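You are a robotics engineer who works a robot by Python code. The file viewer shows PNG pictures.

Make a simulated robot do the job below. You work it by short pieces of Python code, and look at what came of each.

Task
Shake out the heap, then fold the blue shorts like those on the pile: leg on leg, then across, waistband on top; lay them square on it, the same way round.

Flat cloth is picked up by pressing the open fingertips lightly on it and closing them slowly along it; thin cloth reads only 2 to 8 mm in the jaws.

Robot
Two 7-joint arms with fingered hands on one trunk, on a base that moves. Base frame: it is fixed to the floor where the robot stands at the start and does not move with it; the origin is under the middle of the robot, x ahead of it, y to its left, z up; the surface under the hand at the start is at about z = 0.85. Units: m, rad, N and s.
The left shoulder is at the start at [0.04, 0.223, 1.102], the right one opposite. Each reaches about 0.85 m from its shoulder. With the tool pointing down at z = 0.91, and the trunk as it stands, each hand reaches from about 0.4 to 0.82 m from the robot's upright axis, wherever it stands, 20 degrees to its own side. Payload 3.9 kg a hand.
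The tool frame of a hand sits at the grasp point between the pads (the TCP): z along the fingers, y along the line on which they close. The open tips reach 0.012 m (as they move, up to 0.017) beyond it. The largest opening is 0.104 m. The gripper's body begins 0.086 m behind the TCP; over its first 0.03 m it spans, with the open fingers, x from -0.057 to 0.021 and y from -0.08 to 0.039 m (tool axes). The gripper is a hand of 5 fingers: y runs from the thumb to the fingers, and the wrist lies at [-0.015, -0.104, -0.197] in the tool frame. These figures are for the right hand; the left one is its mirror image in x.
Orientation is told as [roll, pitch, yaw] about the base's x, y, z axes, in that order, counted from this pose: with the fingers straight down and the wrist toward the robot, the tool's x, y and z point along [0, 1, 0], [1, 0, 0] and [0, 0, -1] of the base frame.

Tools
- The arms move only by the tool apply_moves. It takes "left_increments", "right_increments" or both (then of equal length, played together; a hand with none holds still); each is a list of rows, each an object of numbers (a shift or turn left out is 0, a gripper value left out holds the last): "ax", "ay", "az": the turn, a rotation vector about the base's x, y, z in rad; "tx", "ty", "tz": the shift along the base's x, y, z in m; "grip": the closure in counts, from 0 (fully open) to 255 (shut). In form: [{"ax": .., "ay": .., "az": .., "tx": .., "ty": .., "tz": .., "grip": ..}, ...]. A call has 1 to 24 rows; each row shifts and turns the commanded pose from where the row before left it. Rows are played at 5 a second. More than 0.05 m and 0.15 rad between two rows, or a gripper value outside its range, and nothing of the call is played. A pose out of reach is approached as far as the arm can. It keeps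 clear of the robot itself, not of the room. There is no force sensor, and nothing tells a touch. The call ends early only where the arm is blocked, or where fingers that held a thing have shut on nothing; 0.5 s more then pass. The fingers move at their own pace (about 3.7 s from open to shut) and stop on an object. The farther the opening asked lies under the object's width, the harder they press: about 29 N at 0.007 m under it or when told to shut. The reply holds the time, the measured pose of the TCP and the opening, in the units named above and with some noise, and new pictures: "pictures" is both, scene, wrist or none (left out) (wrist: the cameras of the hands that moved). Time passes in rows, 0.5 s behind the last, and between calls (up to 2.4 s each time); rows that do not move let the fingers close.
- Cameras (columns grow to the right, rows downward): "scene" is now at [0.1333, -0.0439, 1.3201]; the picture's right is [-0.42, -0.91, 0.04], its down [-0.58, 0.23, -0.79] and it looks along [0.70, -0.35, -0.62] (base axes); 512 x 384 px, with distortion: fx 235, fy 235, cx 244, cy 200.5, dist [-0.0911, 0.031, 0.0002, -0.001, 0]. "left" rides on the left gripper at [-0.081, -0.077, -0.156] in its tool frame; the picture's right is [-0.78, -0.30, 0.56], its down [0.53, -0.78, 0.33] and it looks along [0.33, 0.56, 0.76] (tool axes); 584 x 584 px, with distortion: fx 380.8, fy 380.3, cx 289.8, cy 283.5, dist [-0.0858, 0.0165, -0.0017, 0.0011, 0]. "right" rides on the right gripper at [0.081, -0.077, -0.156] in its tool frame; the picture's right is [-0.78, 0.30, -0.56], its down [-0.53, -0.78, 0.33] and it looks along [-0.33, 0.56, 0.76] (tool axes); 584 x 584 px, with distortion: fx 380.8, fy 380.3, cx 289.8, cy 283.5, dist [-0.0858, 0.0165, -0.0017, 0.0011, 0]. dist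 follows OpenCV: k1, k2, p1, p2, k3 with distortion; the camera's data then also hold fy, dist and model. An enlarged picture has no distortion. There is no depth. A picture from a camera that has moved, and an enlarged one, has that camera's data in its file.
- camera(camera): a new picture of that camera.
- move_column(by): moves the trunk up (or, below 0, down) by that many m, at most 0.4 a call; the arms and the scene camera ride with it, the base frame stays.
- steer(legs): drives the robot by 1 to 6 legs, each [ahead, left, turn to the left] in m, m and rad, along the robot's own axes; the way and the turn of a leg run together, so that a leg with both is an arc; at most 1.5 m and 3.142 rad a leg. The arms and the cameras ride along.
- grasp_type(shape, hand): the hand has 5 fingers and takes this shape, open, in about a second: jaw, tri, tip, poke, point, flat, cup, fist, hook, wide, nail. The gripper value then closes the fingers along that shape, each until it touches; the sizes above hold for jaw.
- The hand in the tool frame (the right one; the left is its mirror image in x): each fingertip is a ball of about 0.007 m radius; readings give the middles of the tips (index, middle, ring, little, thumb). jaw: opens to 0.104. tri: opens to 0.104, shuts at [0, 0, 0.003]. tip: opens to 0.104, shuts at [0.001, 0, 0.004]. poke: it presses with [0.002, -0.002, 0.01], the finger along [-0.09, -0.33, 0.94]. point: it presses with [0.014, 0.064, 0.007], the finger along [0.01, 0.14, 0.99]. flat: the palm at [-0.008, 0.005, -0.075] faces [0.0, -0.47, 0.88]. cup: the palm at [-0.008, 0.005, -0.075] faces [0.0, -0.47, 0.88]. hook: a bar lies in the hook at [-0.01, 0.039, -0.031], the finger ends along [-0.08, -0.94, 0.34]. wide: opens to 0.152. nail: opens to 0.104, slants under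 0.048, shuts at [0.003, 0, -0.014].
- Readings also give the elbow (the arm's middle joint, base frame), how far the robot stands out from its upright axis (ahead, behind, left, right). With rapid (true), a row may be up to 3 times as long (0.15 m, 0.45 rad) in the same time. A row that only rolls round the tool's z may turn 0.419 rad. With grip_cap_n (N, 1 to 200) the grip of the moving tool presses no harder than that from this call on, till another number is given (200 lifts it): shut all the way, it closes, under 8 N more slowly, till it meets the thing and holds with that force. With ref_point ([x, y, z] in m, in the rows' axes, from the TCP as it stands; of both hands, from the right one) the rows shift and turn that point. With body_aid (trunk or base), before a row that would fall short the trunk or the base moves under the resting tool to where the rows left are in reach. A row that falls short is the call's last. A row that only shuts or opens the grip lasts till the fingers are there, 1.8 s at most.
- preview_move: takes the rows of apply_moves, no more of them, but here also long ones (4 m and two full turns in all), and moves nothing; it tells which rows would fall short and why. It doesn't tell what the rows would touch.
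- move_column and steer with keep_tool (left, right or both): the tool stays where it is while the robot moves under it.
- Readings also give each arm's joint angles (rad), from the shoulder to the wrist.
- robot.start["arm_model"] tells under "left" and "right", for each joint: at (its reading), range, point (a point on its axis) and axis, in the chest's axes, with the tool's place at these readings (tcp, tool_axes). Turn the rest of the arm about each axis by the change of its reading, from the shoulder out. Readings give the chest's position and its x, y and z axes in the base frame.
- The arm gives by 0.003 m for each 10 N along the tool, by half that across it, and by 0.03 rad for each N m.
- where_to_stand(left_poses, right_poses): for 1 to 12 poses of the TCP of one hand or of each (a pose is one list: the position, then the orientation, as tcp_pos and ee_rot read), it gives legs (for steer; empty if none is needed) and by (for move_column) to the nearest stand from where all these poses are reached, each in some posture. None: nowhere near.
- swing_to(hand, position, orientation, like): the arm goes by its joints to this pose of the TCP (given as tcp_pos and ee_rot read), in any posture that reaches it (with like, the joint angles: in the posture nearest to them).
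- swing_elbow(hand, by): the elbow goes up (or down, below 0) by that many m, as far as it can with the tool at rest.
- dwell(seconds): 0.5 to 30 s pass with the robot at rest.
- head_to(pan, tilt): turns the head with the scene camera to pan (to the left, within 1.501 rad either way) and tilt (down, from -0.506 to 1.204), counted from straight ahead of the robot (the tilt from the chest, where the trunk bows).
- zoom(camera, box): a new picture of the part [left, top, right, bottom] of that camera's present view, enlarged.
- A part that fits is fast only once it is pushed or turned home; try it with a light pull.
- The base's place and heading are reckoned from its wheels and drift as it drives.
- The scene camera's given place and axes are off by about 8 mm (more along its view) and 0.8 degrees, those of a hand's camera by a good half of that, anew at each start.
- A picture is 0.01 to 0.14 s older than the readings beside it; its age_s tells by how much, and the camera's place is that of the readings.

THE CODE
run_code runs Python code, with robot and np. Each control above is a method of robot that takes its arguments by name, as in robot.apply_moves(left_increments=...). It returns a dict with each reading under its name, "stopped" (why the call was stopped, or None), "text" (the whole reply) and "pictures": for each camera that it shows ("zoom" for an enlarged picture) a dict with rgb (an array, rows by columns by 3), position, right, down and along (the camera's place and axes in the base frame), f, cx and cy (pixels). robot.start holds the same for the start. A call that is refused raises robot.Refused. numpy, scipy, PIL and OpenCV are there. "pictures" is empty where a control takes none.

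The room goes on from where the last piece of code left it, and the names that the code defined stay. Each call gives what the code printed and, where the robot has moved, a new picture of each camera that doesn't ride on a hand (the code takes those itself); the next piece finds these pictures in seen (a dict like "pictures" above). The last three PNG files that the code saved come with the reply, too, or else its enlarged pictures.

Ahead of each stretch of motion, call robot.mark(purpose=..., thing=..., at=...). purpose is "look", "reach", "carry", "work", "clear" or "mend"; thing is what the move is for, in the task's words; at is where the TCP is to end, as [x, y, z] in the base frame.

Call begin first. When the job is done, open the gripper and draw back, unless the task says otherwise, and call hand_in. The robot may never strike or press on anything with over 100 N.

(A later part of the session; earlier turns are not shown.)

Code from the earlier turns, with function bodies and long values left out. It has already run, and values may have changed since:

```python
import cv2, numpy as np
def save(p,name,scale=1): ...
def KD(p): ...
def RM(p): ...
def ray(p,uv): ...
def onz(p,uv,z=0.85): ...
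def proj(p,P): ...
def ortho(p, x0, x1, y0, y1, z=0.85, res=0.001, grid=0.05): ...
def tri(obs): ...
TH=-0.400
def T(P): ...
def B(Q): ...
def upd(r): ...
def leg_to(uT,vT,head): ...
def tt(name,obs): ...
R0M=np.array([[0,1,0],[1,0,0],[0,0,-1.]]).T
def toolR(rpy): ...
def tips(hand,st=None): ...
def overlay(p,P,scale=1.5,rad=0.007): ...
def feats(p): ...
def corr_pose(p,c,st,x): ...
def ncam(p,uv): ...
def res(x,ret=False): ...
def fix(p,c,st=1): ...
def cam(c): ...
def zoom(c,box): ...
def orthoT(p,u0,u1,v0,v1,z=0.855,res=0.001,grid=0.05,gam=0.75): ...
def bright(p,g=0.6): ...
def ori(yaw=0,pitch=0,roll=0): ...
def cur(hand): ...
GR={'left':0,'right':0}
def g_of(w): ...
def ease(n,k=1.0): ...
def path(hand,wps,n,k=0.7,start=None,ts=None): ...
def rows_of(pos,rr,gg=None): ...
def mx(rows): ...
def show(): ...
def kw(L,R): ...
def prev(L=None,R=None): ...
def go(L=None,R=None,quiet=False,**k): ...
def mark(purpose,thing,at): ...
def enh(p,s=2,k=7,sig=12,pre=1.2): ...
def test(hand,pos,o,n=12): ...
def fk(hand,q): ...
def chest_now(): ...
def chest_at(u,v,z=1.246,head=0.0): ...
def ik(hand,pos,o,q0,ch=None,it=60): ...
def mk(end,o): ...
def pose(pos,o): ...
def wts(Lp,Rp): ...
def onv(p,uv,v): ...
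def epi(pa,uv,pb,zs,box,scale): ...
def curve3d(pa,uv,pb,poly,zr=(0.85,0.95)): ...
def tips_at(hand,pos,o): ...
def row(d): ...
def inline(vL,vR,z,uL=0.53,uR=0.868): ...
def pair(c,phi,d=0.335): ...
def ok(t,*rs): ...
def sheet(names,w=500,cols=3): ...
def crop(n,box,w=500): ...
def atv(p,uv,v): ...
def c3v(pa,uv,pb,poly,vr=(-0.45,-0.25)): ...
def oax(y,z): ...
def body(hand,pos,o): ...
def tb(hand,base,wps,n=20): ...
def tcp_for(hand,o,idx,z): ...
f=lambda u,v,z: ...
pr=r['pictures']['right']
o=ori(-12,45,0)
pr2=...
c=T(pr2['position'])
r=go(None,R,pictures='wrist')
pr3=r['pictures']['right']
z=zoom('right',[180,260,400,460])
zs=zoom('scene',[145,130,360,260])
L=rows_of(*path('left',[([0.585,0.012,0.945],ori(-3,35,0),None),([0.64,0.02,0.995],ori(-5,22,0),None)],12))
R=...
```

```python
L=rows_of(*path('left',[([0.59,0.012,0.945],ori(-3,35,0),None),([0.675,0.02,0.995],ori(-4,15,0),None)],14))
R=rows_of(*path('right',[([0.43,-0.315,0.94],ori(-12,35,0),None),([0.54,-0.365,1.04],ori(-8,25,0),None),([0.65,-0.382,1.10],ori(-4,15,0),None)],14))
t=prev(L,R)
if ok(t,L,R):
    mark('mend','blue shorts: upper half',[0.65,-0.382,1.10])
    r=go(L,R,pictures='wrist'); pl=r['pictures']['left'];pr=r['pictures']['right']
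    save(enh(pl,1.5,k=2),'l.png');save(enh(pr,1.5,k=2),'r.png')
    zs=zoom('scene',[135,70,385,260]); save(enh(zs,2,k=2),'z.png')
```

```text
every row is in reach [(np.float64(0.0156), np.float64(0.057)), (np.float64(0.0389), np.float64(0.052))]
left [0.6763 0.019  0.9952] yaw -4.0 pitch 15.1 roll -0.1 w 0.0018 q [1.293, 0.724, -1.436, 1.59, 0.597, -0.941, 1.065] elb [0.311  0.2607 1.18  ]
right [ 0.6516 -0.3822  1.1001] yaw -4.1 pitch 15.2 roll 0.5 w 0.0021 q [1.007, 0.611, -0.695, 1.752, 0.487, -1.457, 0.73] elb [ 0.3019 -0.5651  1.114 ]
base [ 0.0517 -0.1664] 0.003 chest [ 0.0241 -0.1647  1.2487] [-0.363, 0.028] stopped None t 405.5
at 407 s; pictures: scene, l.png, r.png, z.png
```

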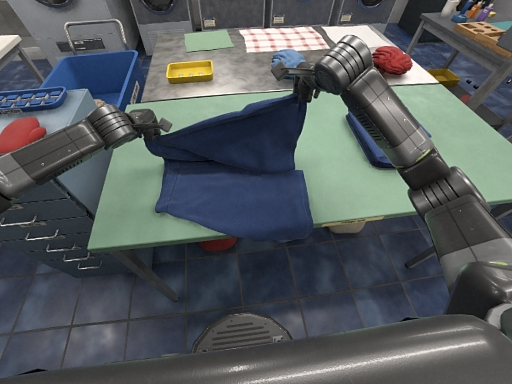

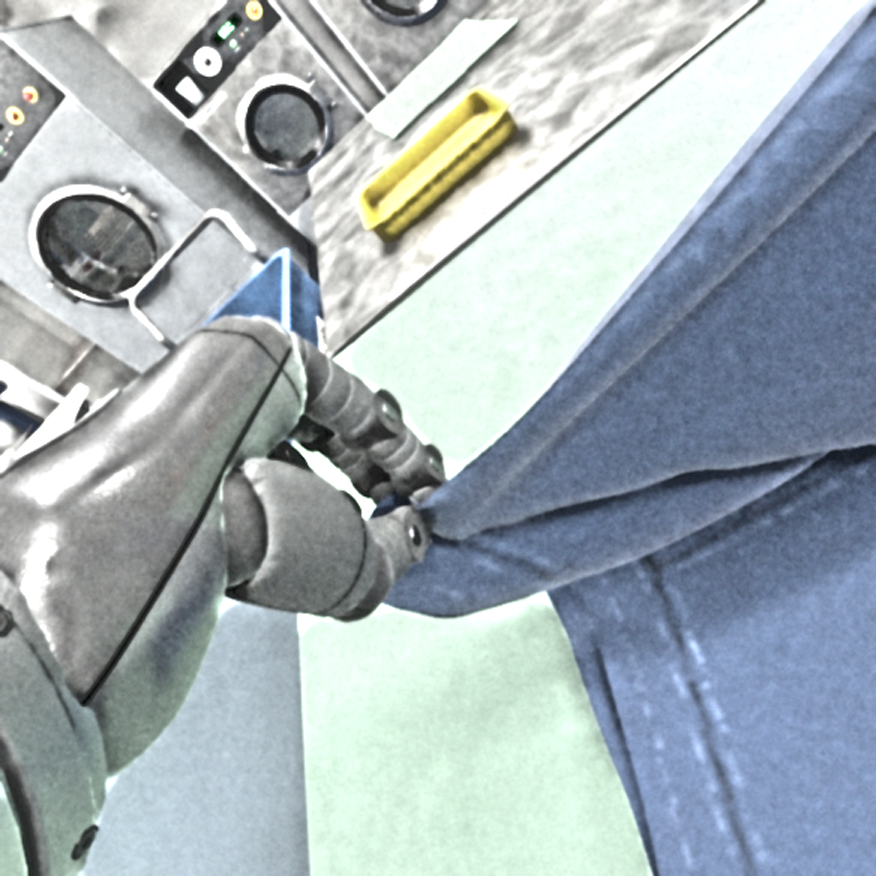

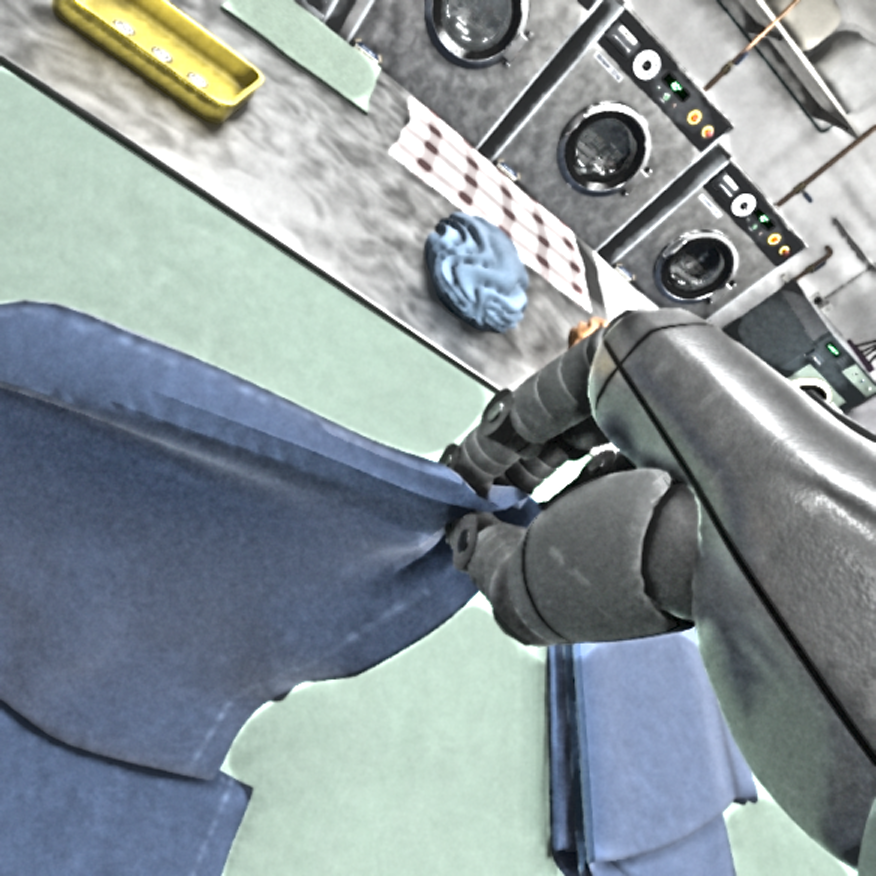

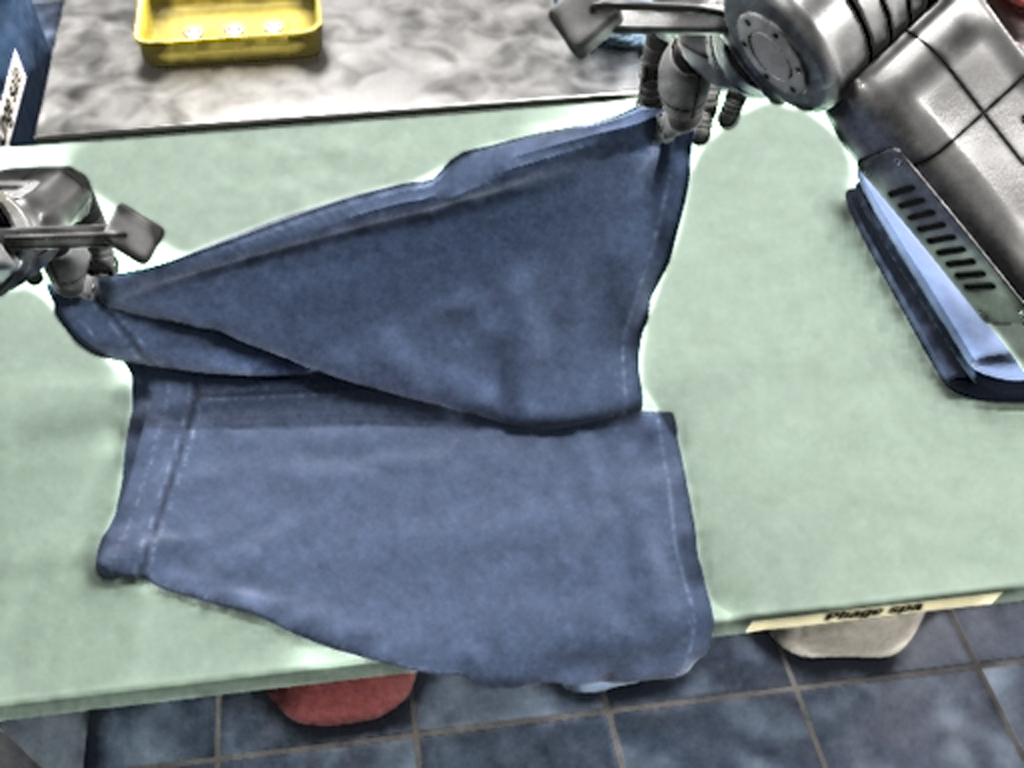

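```python
L=rows_of(*path('left',[([0.775,0.02,1.008],ori(-2,12,0),None)],12))
R=rows_of(*path('right',[([0.72,-0.381,1.125],ori(-2,13,0),None),([0.80,-0.38,1.125],ori(0,12,0),None)],12))
t=prev(L,R)
if ok(t,L,R):
    mark('mend','blue shorts: draw back onto the table',[0.80,-0.38,1.125])
    r=go(L,R,pictures='wrist'); pl=r['pictures']['left'];pr=r['pictures']['right']
    save(enh(pl,1.5,k=2),'l.png');save(enh(pr,1.5,k=2),'r.png')
    zs=zoom('scene',[135,70,385,260]); save(enh(zs,2,k=2),'z.png')
```

```text
every row is in reach [(np.float64(0.0115), np.float64(0.007)), (np.float64(0.0173), np.float64(0.012))]
left [0.7751 0.0198 1.0069] yaw -2.1 pitch 11.7 roll -0.2 w 0.0018 q [1.396, 0.445, -1.438, 1.0, 0.878, -0.817, 0.735] elb [0.362  0.1813 1.197 ]
right [ 0.8    -0.3796  1.1242] yaw -0.0 pitch 11.6 roll -0.4 w 0.0021 q [1.372, 0.274, -0.723, 0.813, 0.583, -1.138, 0.307] elb [ 0.3764 -0.464   1.199 ]
base [ 0.0517 -0.1664] 0.003 chest [ 0.0256 -0.1647  1.2481] [-0.363, 0.028] stopped None t 409.4
at 410 s; pictures: scene, l.png, r.png, z.png
```

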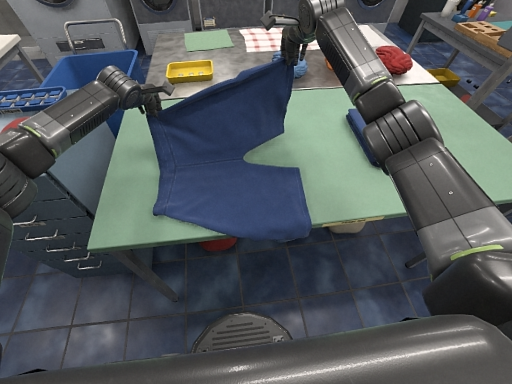

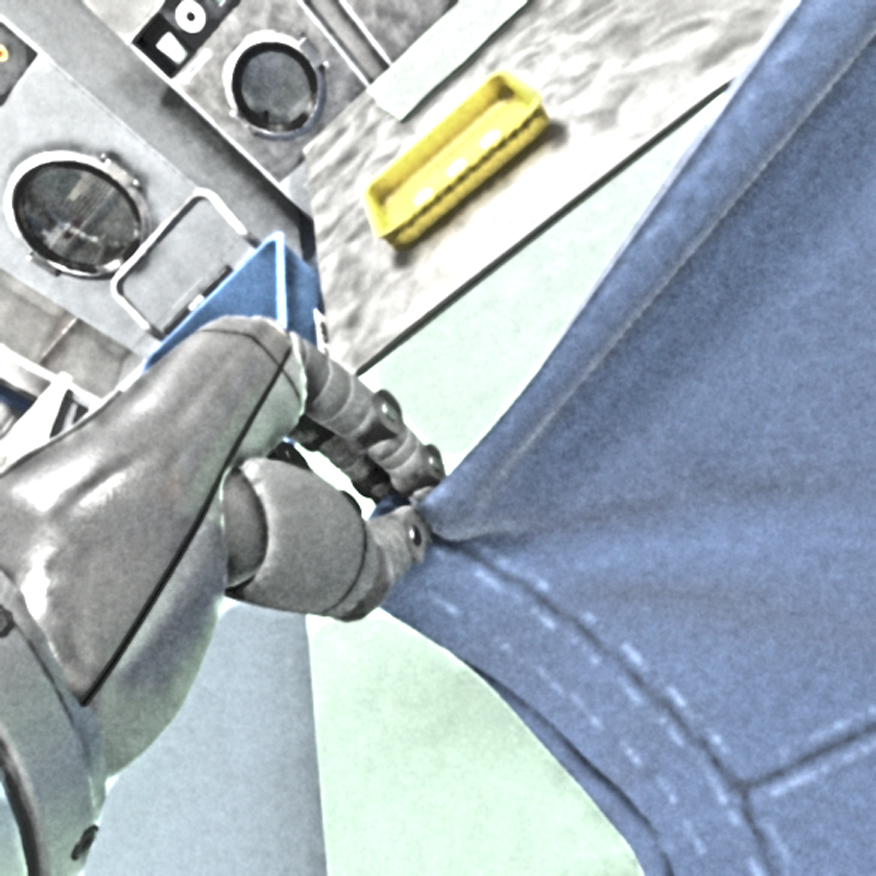

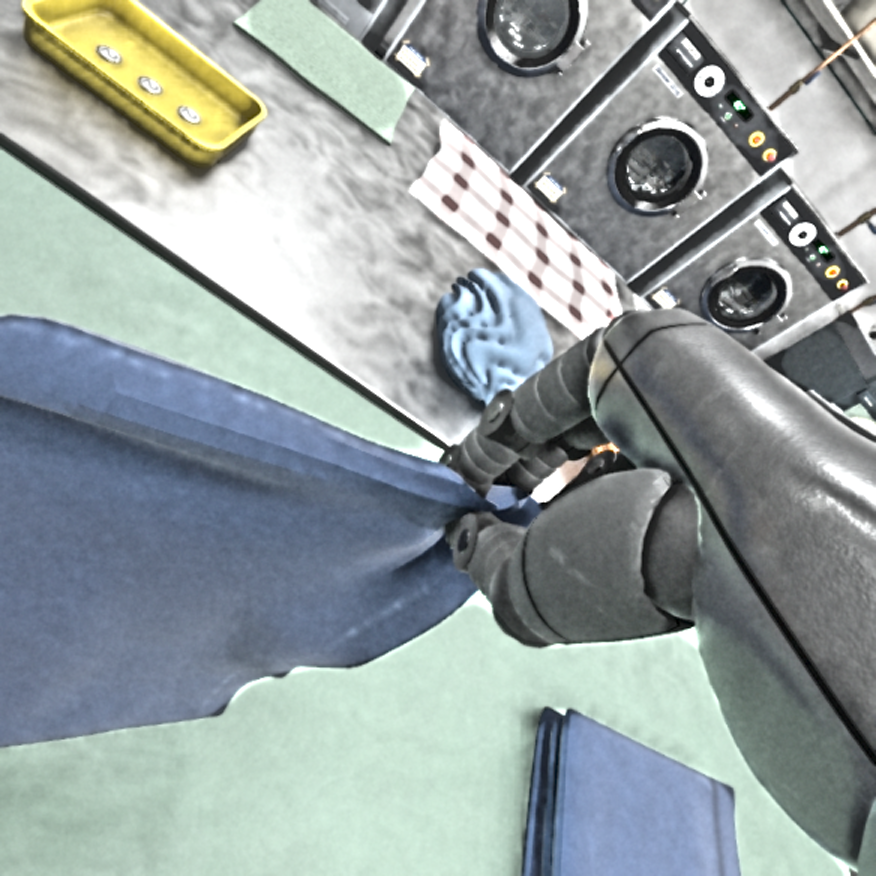

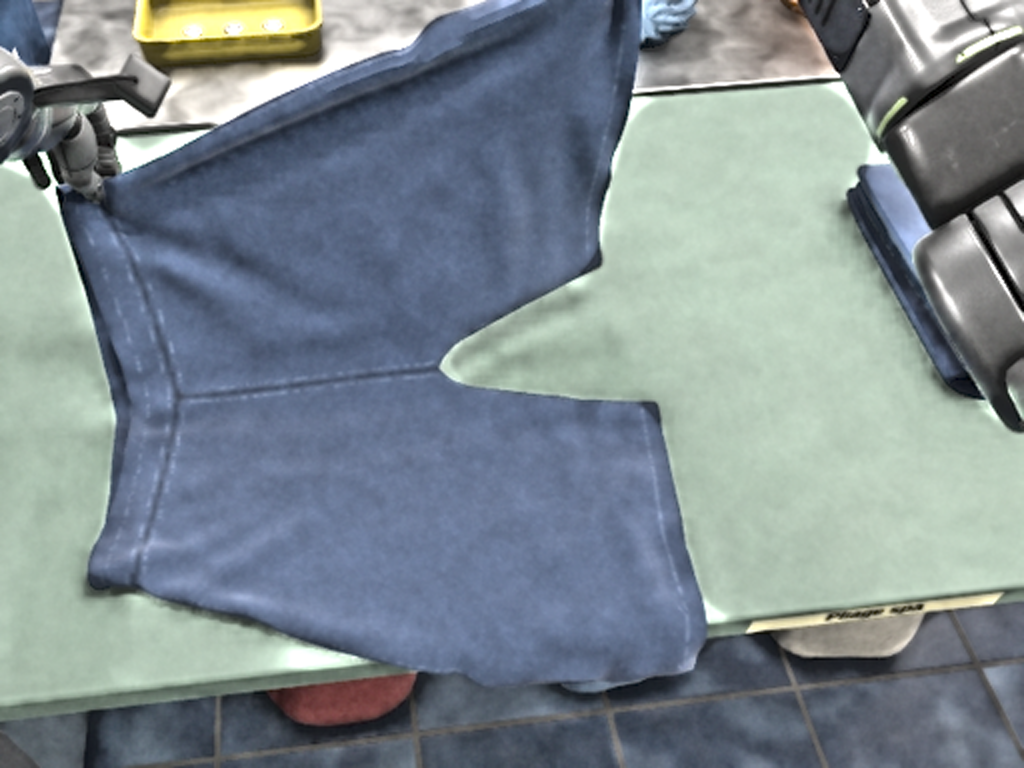

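```python
mark('mend','blue shorts: draw back onto the table',[0.91,-0.38,1.125])
r=upd(robot.steer(legs=[leg_to(0.162,-0.166,TH)])); show()
zs=zoom('scene',[115,60,395,290]); save(enh(zs,2,k=2),'z.png')
pl=cam('left');pr=cam('right')
save(enh(pl,1.5,k=2),'l.png');save(orthoT(zs,0.38,0.95,-0.55,0.16,z=0.855,res=0.0008),'o.png')
```

```text
left [0.8883 0.0168 1.0074] yaw -2.3 pitch 11.8 roll -0.2 w 0.0018 q [1.396, 0.447, -1.438, 1.004, 0.876, -0.819, 0.737] elb [0.4753 0.1803 1.197 ]
right [ 0.9119 -0.3827  1.1242] yaw -0.2 pitch 11.7 roll -0.4 w 0.0021 q [1.37, 0.274, -0.724, 0.815, 0.581, -1.138, 0.309] elb [ 0.4879 -0.4658  1.198 ]
base [ 0.1667 -0.1652] 0.001 chest [ 0.1382 -0.1651  1.2481] [-0.362, 0.029] stopped None t 412.2
at 413 s; pictures: scene, z.png, l.png, o.png
```

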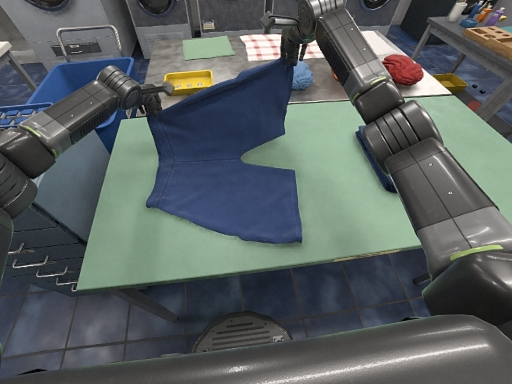

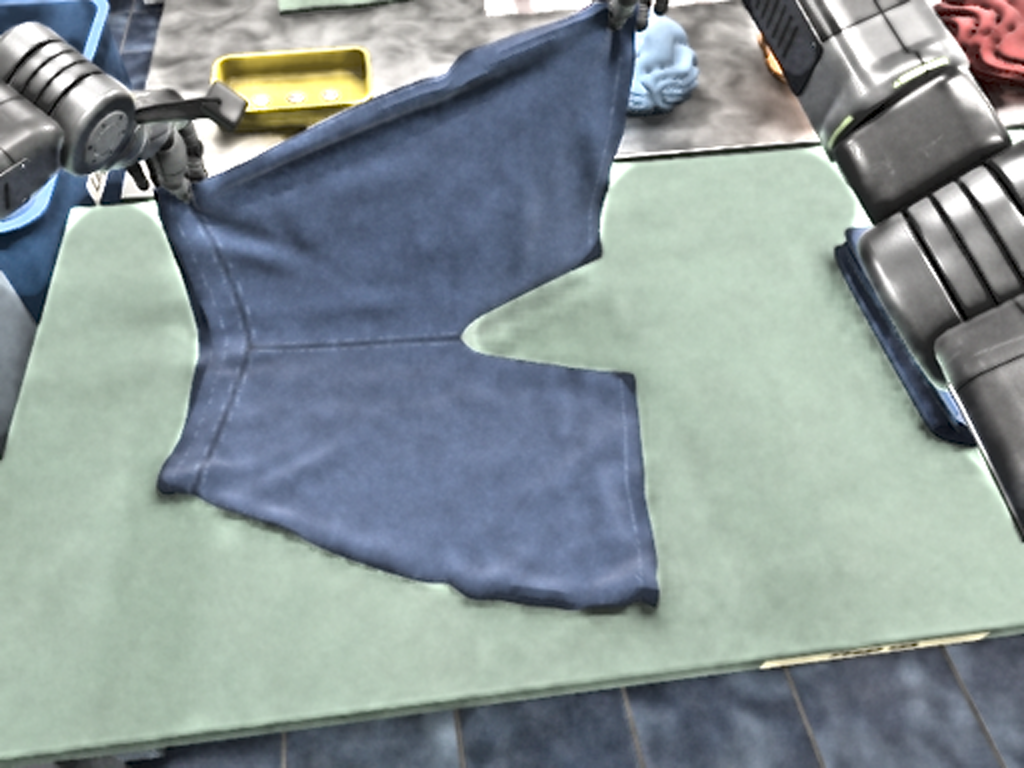

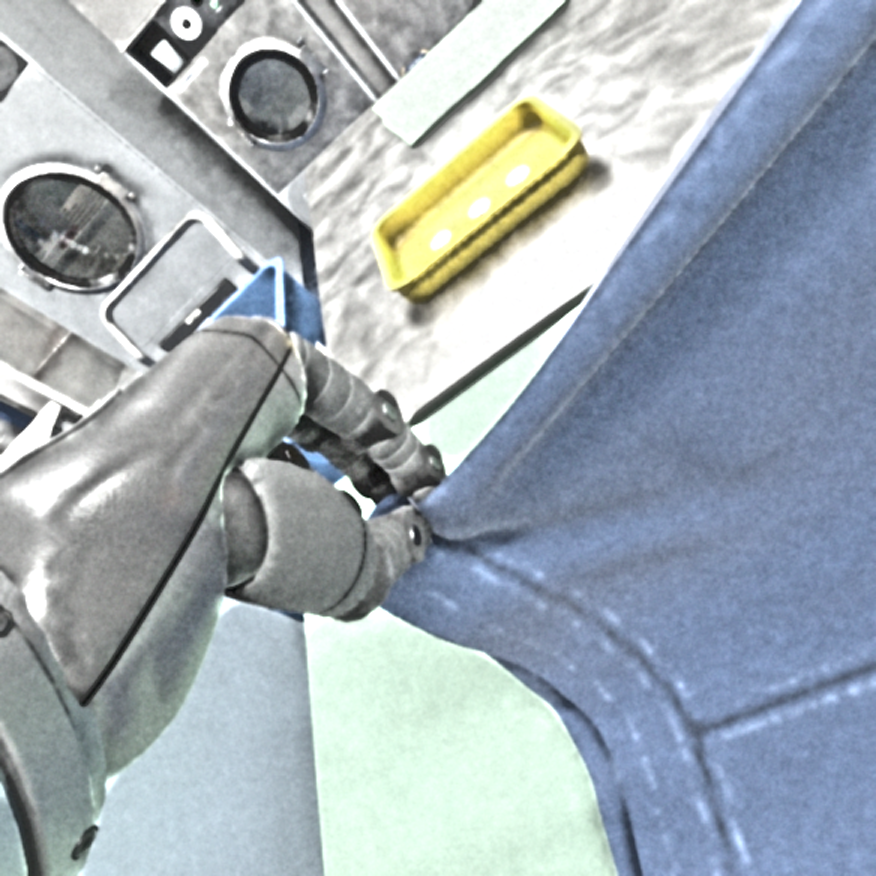

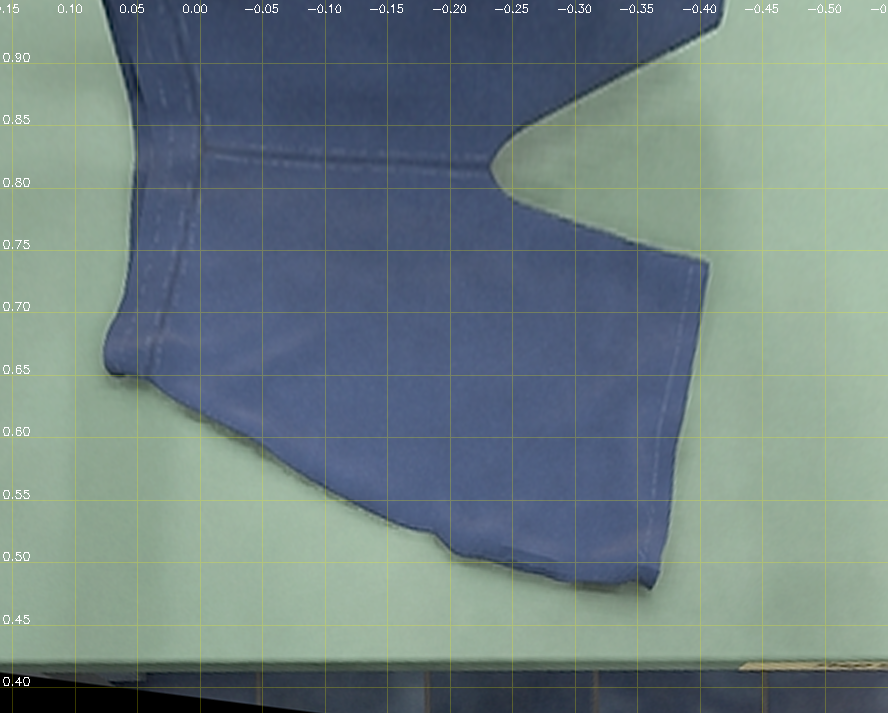

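```python
tt('waist seam',[(pl,(700,735),1.5),(zs,(247,352),2)])
print(T(onz(zs,np.array([[635,373],[657,605],[160,485],[462,337]])/2,0.855)))
def ucl(v): return 0.815+0.065*(v-0.045)
def W(d,h,s):  # s: place along the centre line (v there)
    return [ucl(s)-d*0.998, s+d*0.065, 0.85+h]
Lw=[(W(0.0,0.158,0.02),ori(-4,15,0),None),(W(0.04,0.146,0.021),ori(-5,20,0),None)]
Rw=[(W(-0.005,0.252,-0.38),ori(-3,15,0),None),(W(0.065,0.232,-0.378),ori(-4,20,0),None)]
L=rows_of(*path('left',Lw,14,ts=[0.63,1]));R=rows_of(*path('right',Rw,14,ts=[0.63,1]))
print(np.round([w[0] for w in Lw],3),np.round([w[0] for w in Rw],3))
t=prev(L,R)
if ok(t,L,R):
    mark('work','blue shorts: fold leg on leg',Rw[-1][0])
    r=go(L,R,pictures='wrist'); pl=r['pictures']['left'];pr=r['pictures']['right']
    save(enh(pl,1.5,k=2),'l.png');save(enh(pr,1.5,k=2),'r.png')
    zs=zoom('scene',[115,60,395,290]); save(enh(zs,2,k=2),'z.png')
```

```text
waist seam [ 0.8291 -0.0012  0.8495] [0.0019 0.0019]
[[ 0.7401 -0.41    0.855 ]
 [ 0.4791 -0.3629  0.855 ]
 [ 0.6596  0.0741  0.855 ]
 [ 0.816  -0.2346  0.855 ]]
[[0.813 0.02  1.008]
 [0.774 0.024 0.996]] [[ 0.792 -0.38   1.102]
 [ 0.723 -0.374  1.082]]
every row is in reach [(np.float64(0.0115), np.float64(0.021)), (np.float64(0.0193), np.float64(0.021))]
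left [0.7713 0.0231 0.9964] yaw -4.8 pitch 19.9 roll -0.1 w 0.0018 q [1.236, 0.801, -1.422, 1.717, 0.443, -0.927, 1.164] elb [0.4058 0.278  1.171 ]
right [ 0.7213 -0.3732  1.0826] yaw -4.0 pitch 19.7 roll -0.1 w 0.0021 q [0.866, 0.66, -0.684, 1.976, 0.365, -1.473, 0.824] elb [ 0.3843 -0.5802  1.087 ]
base [ 0.1666 -0.1653] 0.001 chest [ 0.1364 -0.1651  1.2482] [-0.362, 0.029] stopped None t 417.5
at 418 s; pictures: scene, l.png, r.png, z.png
```

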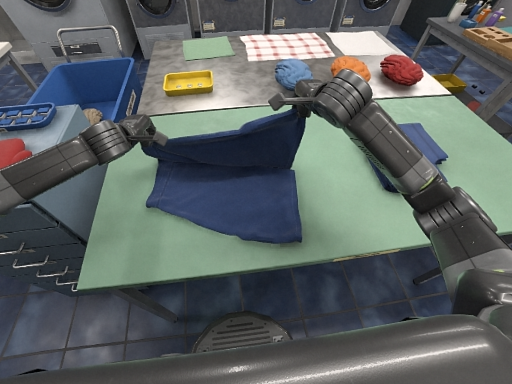

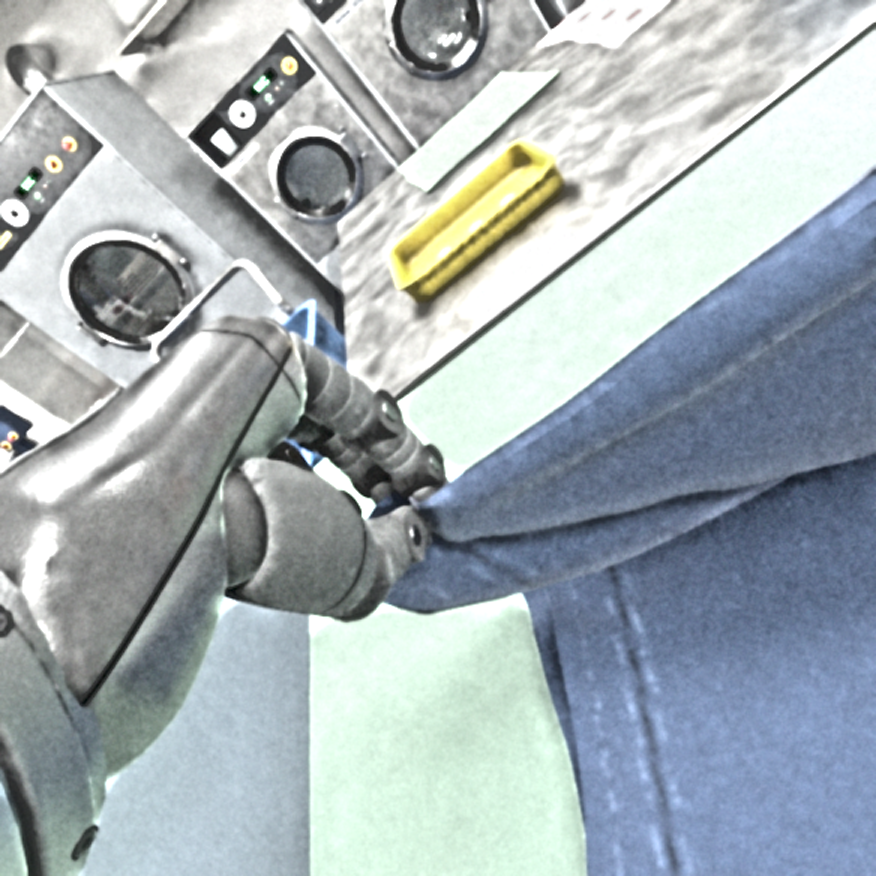

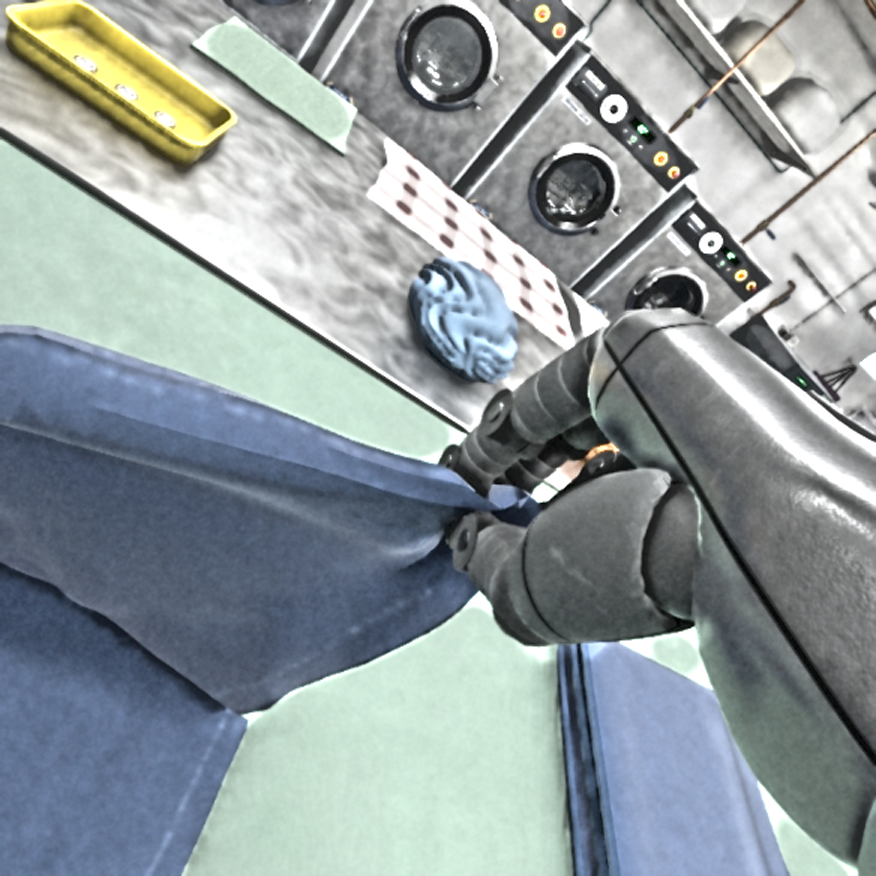

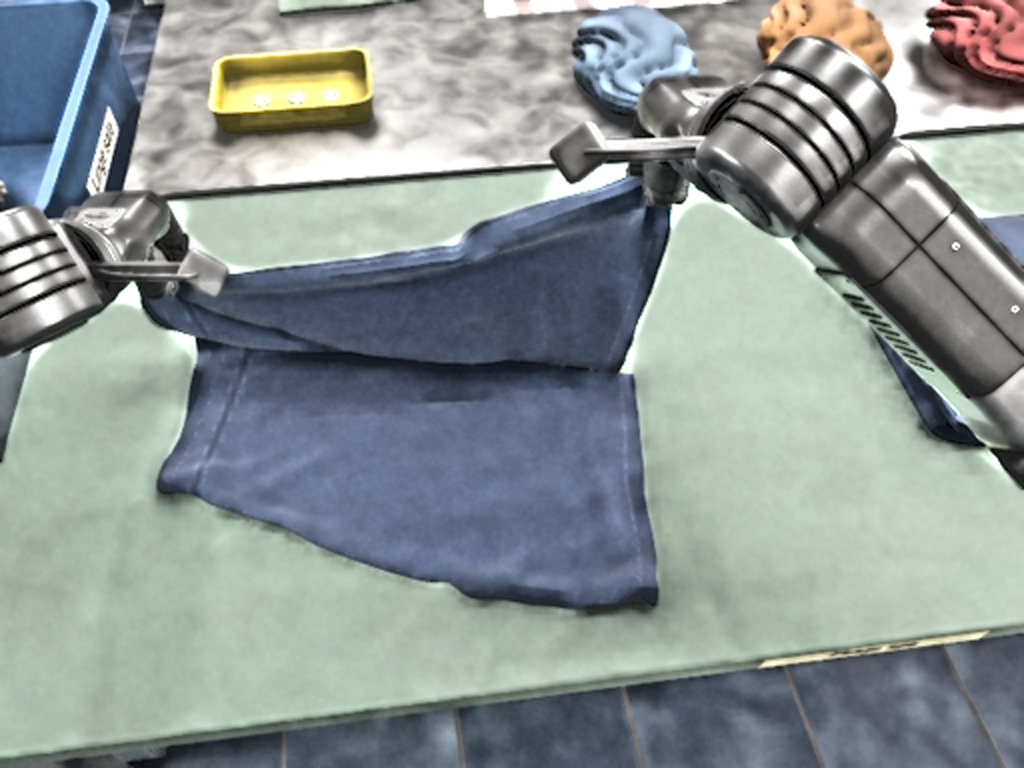

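```python
Lw=[([0.72,0.030,0.946],ori(-8,33,0),None),([0.676,0.037,0.902],ori(-10,46,0),None)]
Rw=[([0.625,-0.364,0.995],ori(-6,33,0),None),([0.528,-0.353,0.903],ori(-8,48,0),None)]
L=rows_of(*path('left',Lw,16,ts=[0.5,1]));R=rows_of(*path('right',Rw,16,ts=[0.5,1]))
t=prev(L,R)
if ok(t,L,R):
    mark('work','blue shorts: fold leg on leg',Rw[-1][0])
    r=go(L,R,pictures='wrist'); pl=r['pictures']['left'];pr=r['pictures']['right']
    save(enh(pl,1.5,k=2),'l.png');save(enh(pr,1.5,k=2),'r.png')
    zs=zoom('scene',[130,125,340,275]); save(enh(zs,2,k=2),'z.png')
```

```text
every row is in reach [(np.float64(0.0118), np.float64(0.041)), (np.float64(0.0231), np.float64(0.046))]
left [0.6748 0.0372 0.9025] yaw -10.3 pitch 46.3 roll 0.2 w 0.0018 q [0.581, 0.946, -1.286, 1.864, -0.885, -0.798, 1.934] elb [0.2941 0.3111 1.078 ]
right [ 0.5257 -0.3524  0.9042] yaw -8.2 pitch 48.3 roll 0.5 w 0.0018 q [-0.049, 0.768, -0.997, 2.192, -1.169, -1.241, 1.634] elb [ 0.1698 -0.6046  1.001 ]
base [ 0.1666 -0.1653] 0.001 chest [ 0.1338 -0.1649  1.2477] [-0.362, 0.029] stopped None t 421.8
at 422 s; pictures: scene, l.png, r.png, z.png
```

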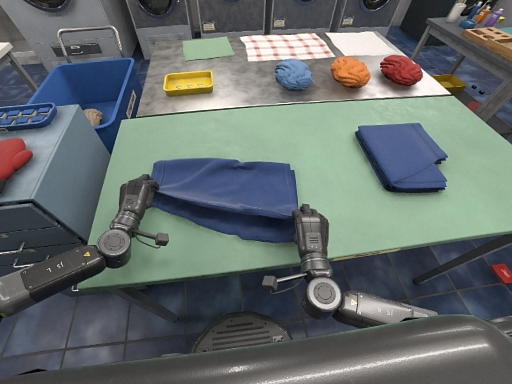

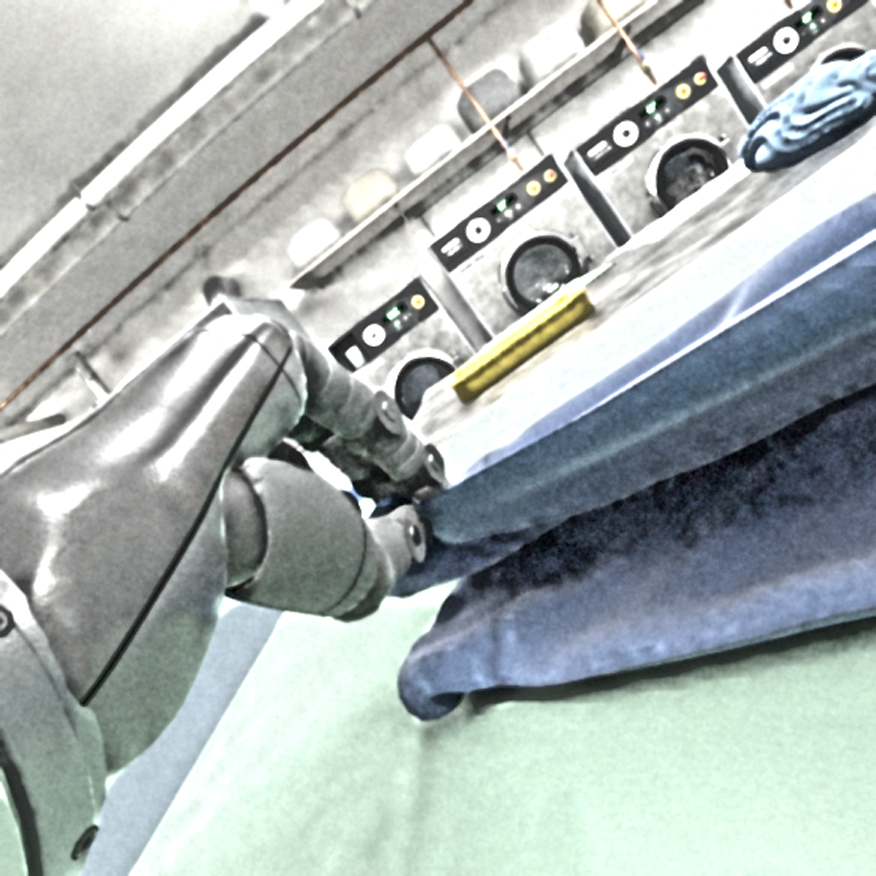

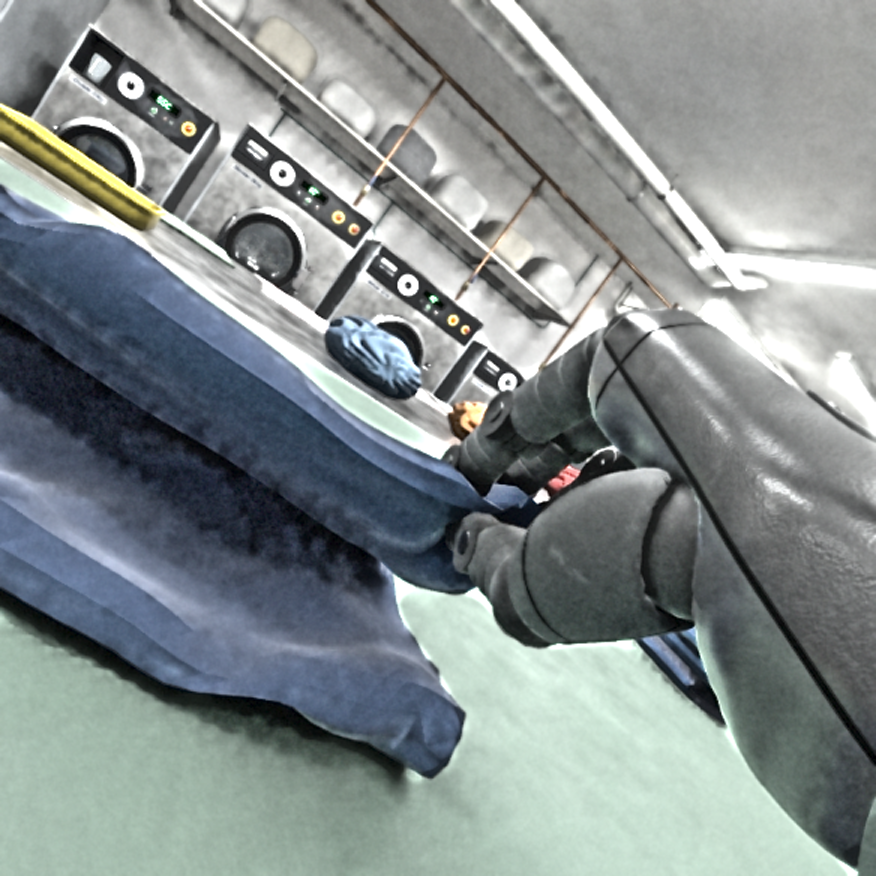

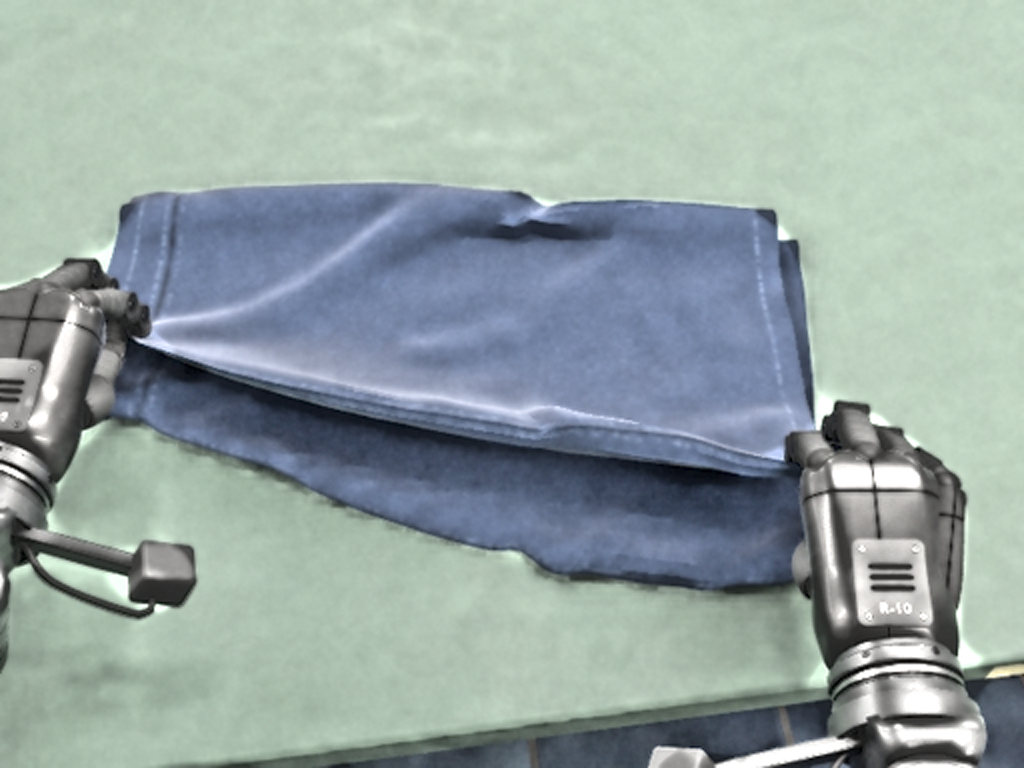

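```python
tt('seam kink',[(pr,(115,232),1.5),(zs,(548,428),2)])
Lw=[([0.657,0.039,0.891],ori(-14,54,0),None)]
Rw=[([0.495,-0.349,0.882],ori(-10,64,0),None)]
L=rows_of(*path('left',Lw,7));R=rows_of(*path('right',Rw,7))
print(body('left',*Lw[0][:2]),body('right',*Rw[0][:2]))
t=prev(L,R)
if ok(t,L,R):
    mark('work','blue shorts: fold leg on leg',Rw[-1][0])
    r=go(L,R,pictures='wrist'); pl=r['pictures']['left'];pr=r['pictures']['right']
    save(enh(pl,1.5,k=2),'l.png');save(enh(pr,1.5,k=2),'r.png')
    zs=zoom('scene',[130,125,340,275]); save(enh(zs,2,k=2),'z.png')
```

```text
seam kink [ 0.5631 -0.2175  0.9239] [0.0083 0.0083]
{'wrist': array([0.4467, 0.1069, 0.9227]), 'cam': array([0.471 , 0.0019, 0.9204]), 'M': [[0.24, 0.97, 0.0], [0.57, -0.14, 0.81], [0.78, -0.2, -0.59]]} {'wrist': array([ 0.2731, -0.3251,  0.8749]), 'cam': array([ 0.3377, -0.239 ,  0.8812]), 'M': [[0.17, 0.98, 0.0], [0.43, -0.08, 0.9], [0.89, -0.16, -0.44]]}
every row is in reach [(np.float64(0.0042), np.float64(0.03)), (np.float64(0.0076), np.float64(0.055))]
left [0.6564 0.039  0.8911] yaw -14.3 pitch 54.0 roll 0.2 w 0.0018 q [0.499, 0.951, -1.307, 1.785, -1.274, -0.822, 2.241] elb [0.2794 0.3125 1.07  ]
right [ 0.4947 -0.3489  0.8819] yaw -10.2 pitch 64.1 roll 0.1 w 0.0009 q [-0.119, 0.675, -1.086, 1.929, -1.648, -1.381, 1.925] elb [ 0.1486 -0.5799  0.983 ]
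base [ 0.1666 -0.1653] 0.001 chest [ 0.1334 -0.1646  1.2487] [-0.362, 0.029] stopped None t 424.0
at 424 s; pictures: scene, l.png, r.png, z.png
```

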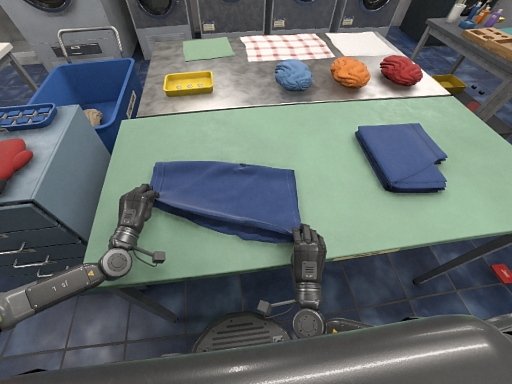

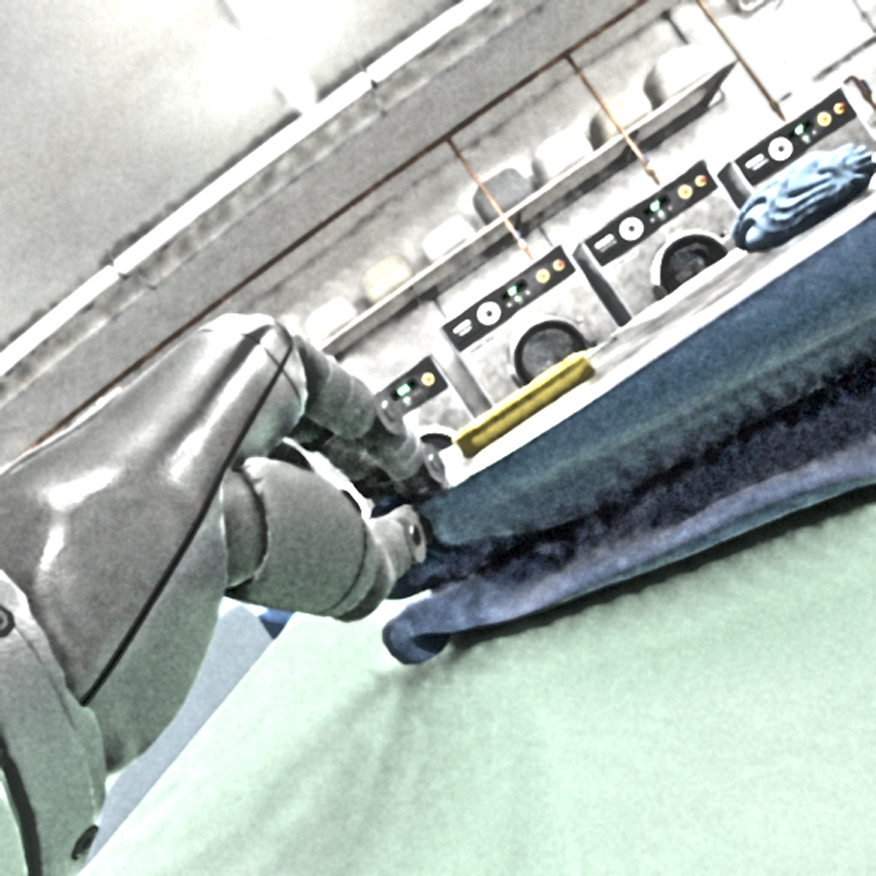

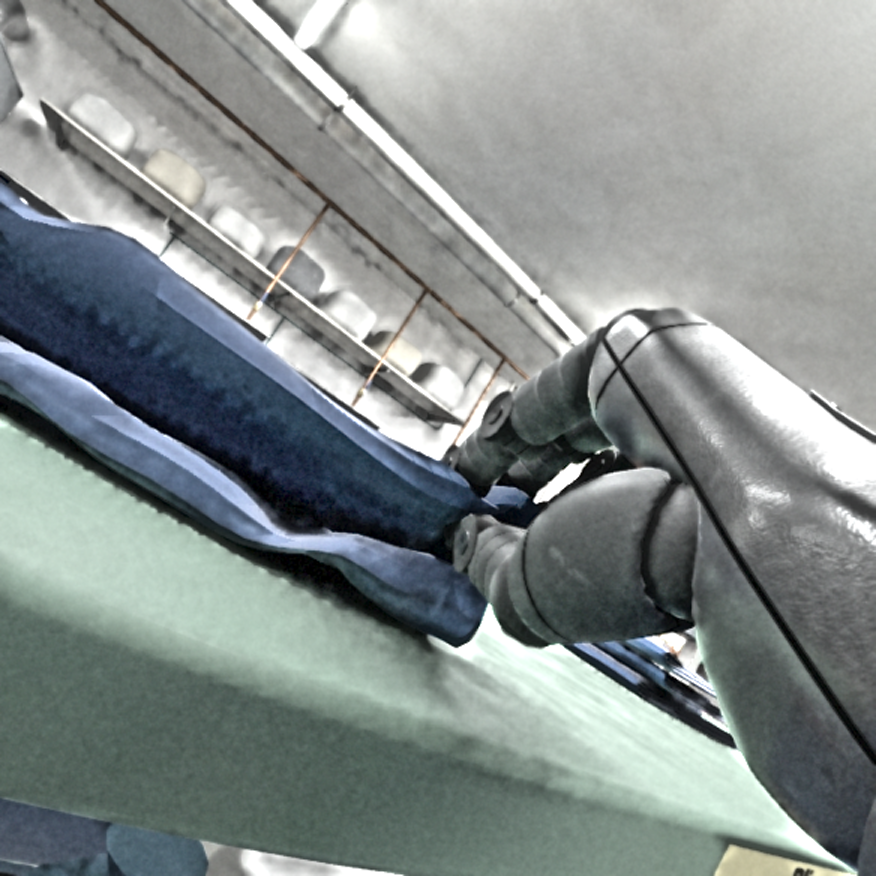

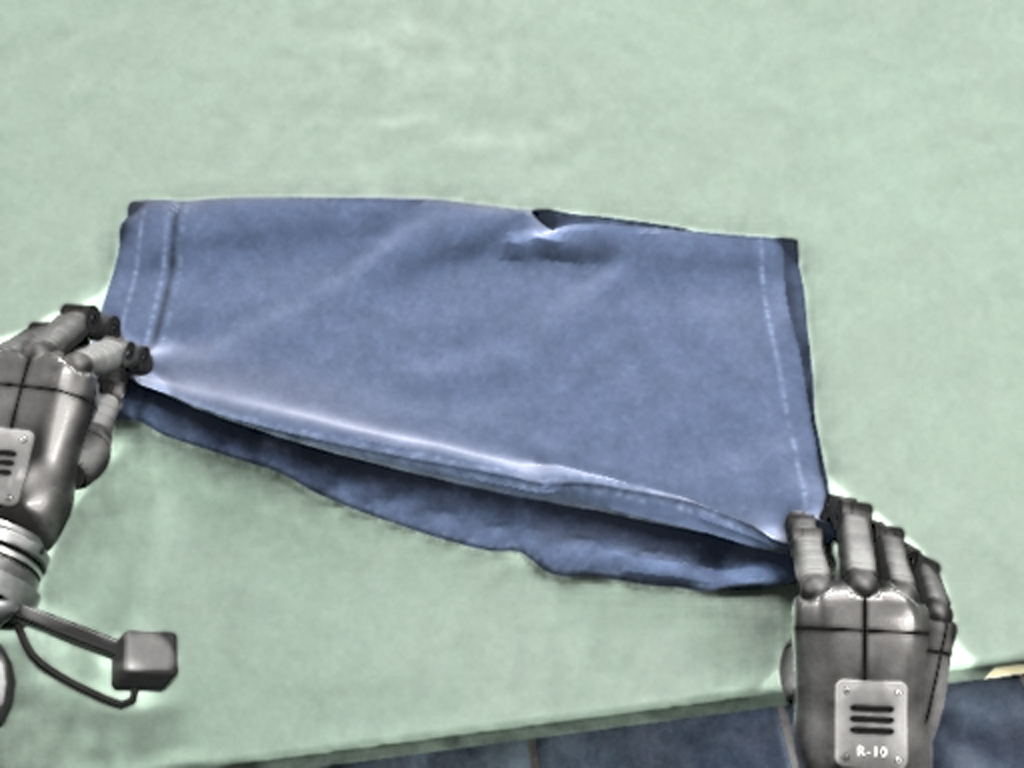

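```python
pL,oL=cur('left');pR,oR=cur('right')
yL=oL.as_matrix()@R0M[:,1] if isinstance(R0M,np.ndarray) else None
yR=oR.as_matrix()@R0M[:,1]
print(yL,yR)
g=g_of(0.028)
L=rows_of(*path('left',[(pL+yL*0.008,oL,g)],4))+[{}]
R=rows_of(*path('right',[(pR+yR*0.008,oR,g)],4))+[{}]
sL=(pL+yL*0.008,oL); sR=(pR+yR*0.008,oR)
GR0=dict(GR);GR['left']=g;GR['right']=g
L+=rows_of(*path('left',[(sL[0]+[-0.022,0.03,0.0],oL,None),(sL[0]+[-0.04,0.07,0.015],ori(-25,50,0),None)],7,start=sL))
R+=rows_of(*path('right',[(sR[0]+[-0.035,-0.012,0.0],oR,None),(sR[0]+[-0.05,-0.05,0.03],ori(-5,52,0),None)],7,start=sR))
GR.update(GR0)
t=prev(L,R)
if ok(t,L,R):
    mark('clear','blue shorts',sR[0]+[-0.05,-0.05,0.03])
    r=go(L,R,pictures='wrist'); pl=r['pictures']['left'];pr=r['pictures']['right']
    save(enh(pl,1.5,k=2),'l.png');save(enh(pr,1.5,k=2),'r.png')
    zs=zoom('scene',[130,125,340,275]); save(enh(zs,2,k=2),'z.png')
```

```text
[ 0.57   -0.1449  0.8087] [ 0.4297 -0.0773  0.8997]
every row is in reach [(np.float64(0.0166), np.float64(0.062)), (np.float64(0.0175), np.float64(0.068))]
left [0.6235 0.108  0.9119] yaw -24.3 pitch 49.6 roll -0.5 w 0.0261 q [0.522, 1.241, -1.316, 1.829, -1.607, -0.621, 2.716] elb [0.2426 0.361  1.144 ]
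right [ 0.4502 -0.4008  0.9177] yaw -5.1 pitch 52.2 roll -0.2 w 0.0264 q [-0.244, 1.033, -1.059, 2.288, -1.426, -1.342, 1.892] elb [ 0.1362 -0.6611  1.07  ]
base [ 0.1666 -0.1653] 0.001 chest [ 0.1331 -0.1648  1.2487] [-0.362, 0.029] stopped None t 427.8
at 428 s; pictures: scene, l.png, r.png, z.png
```

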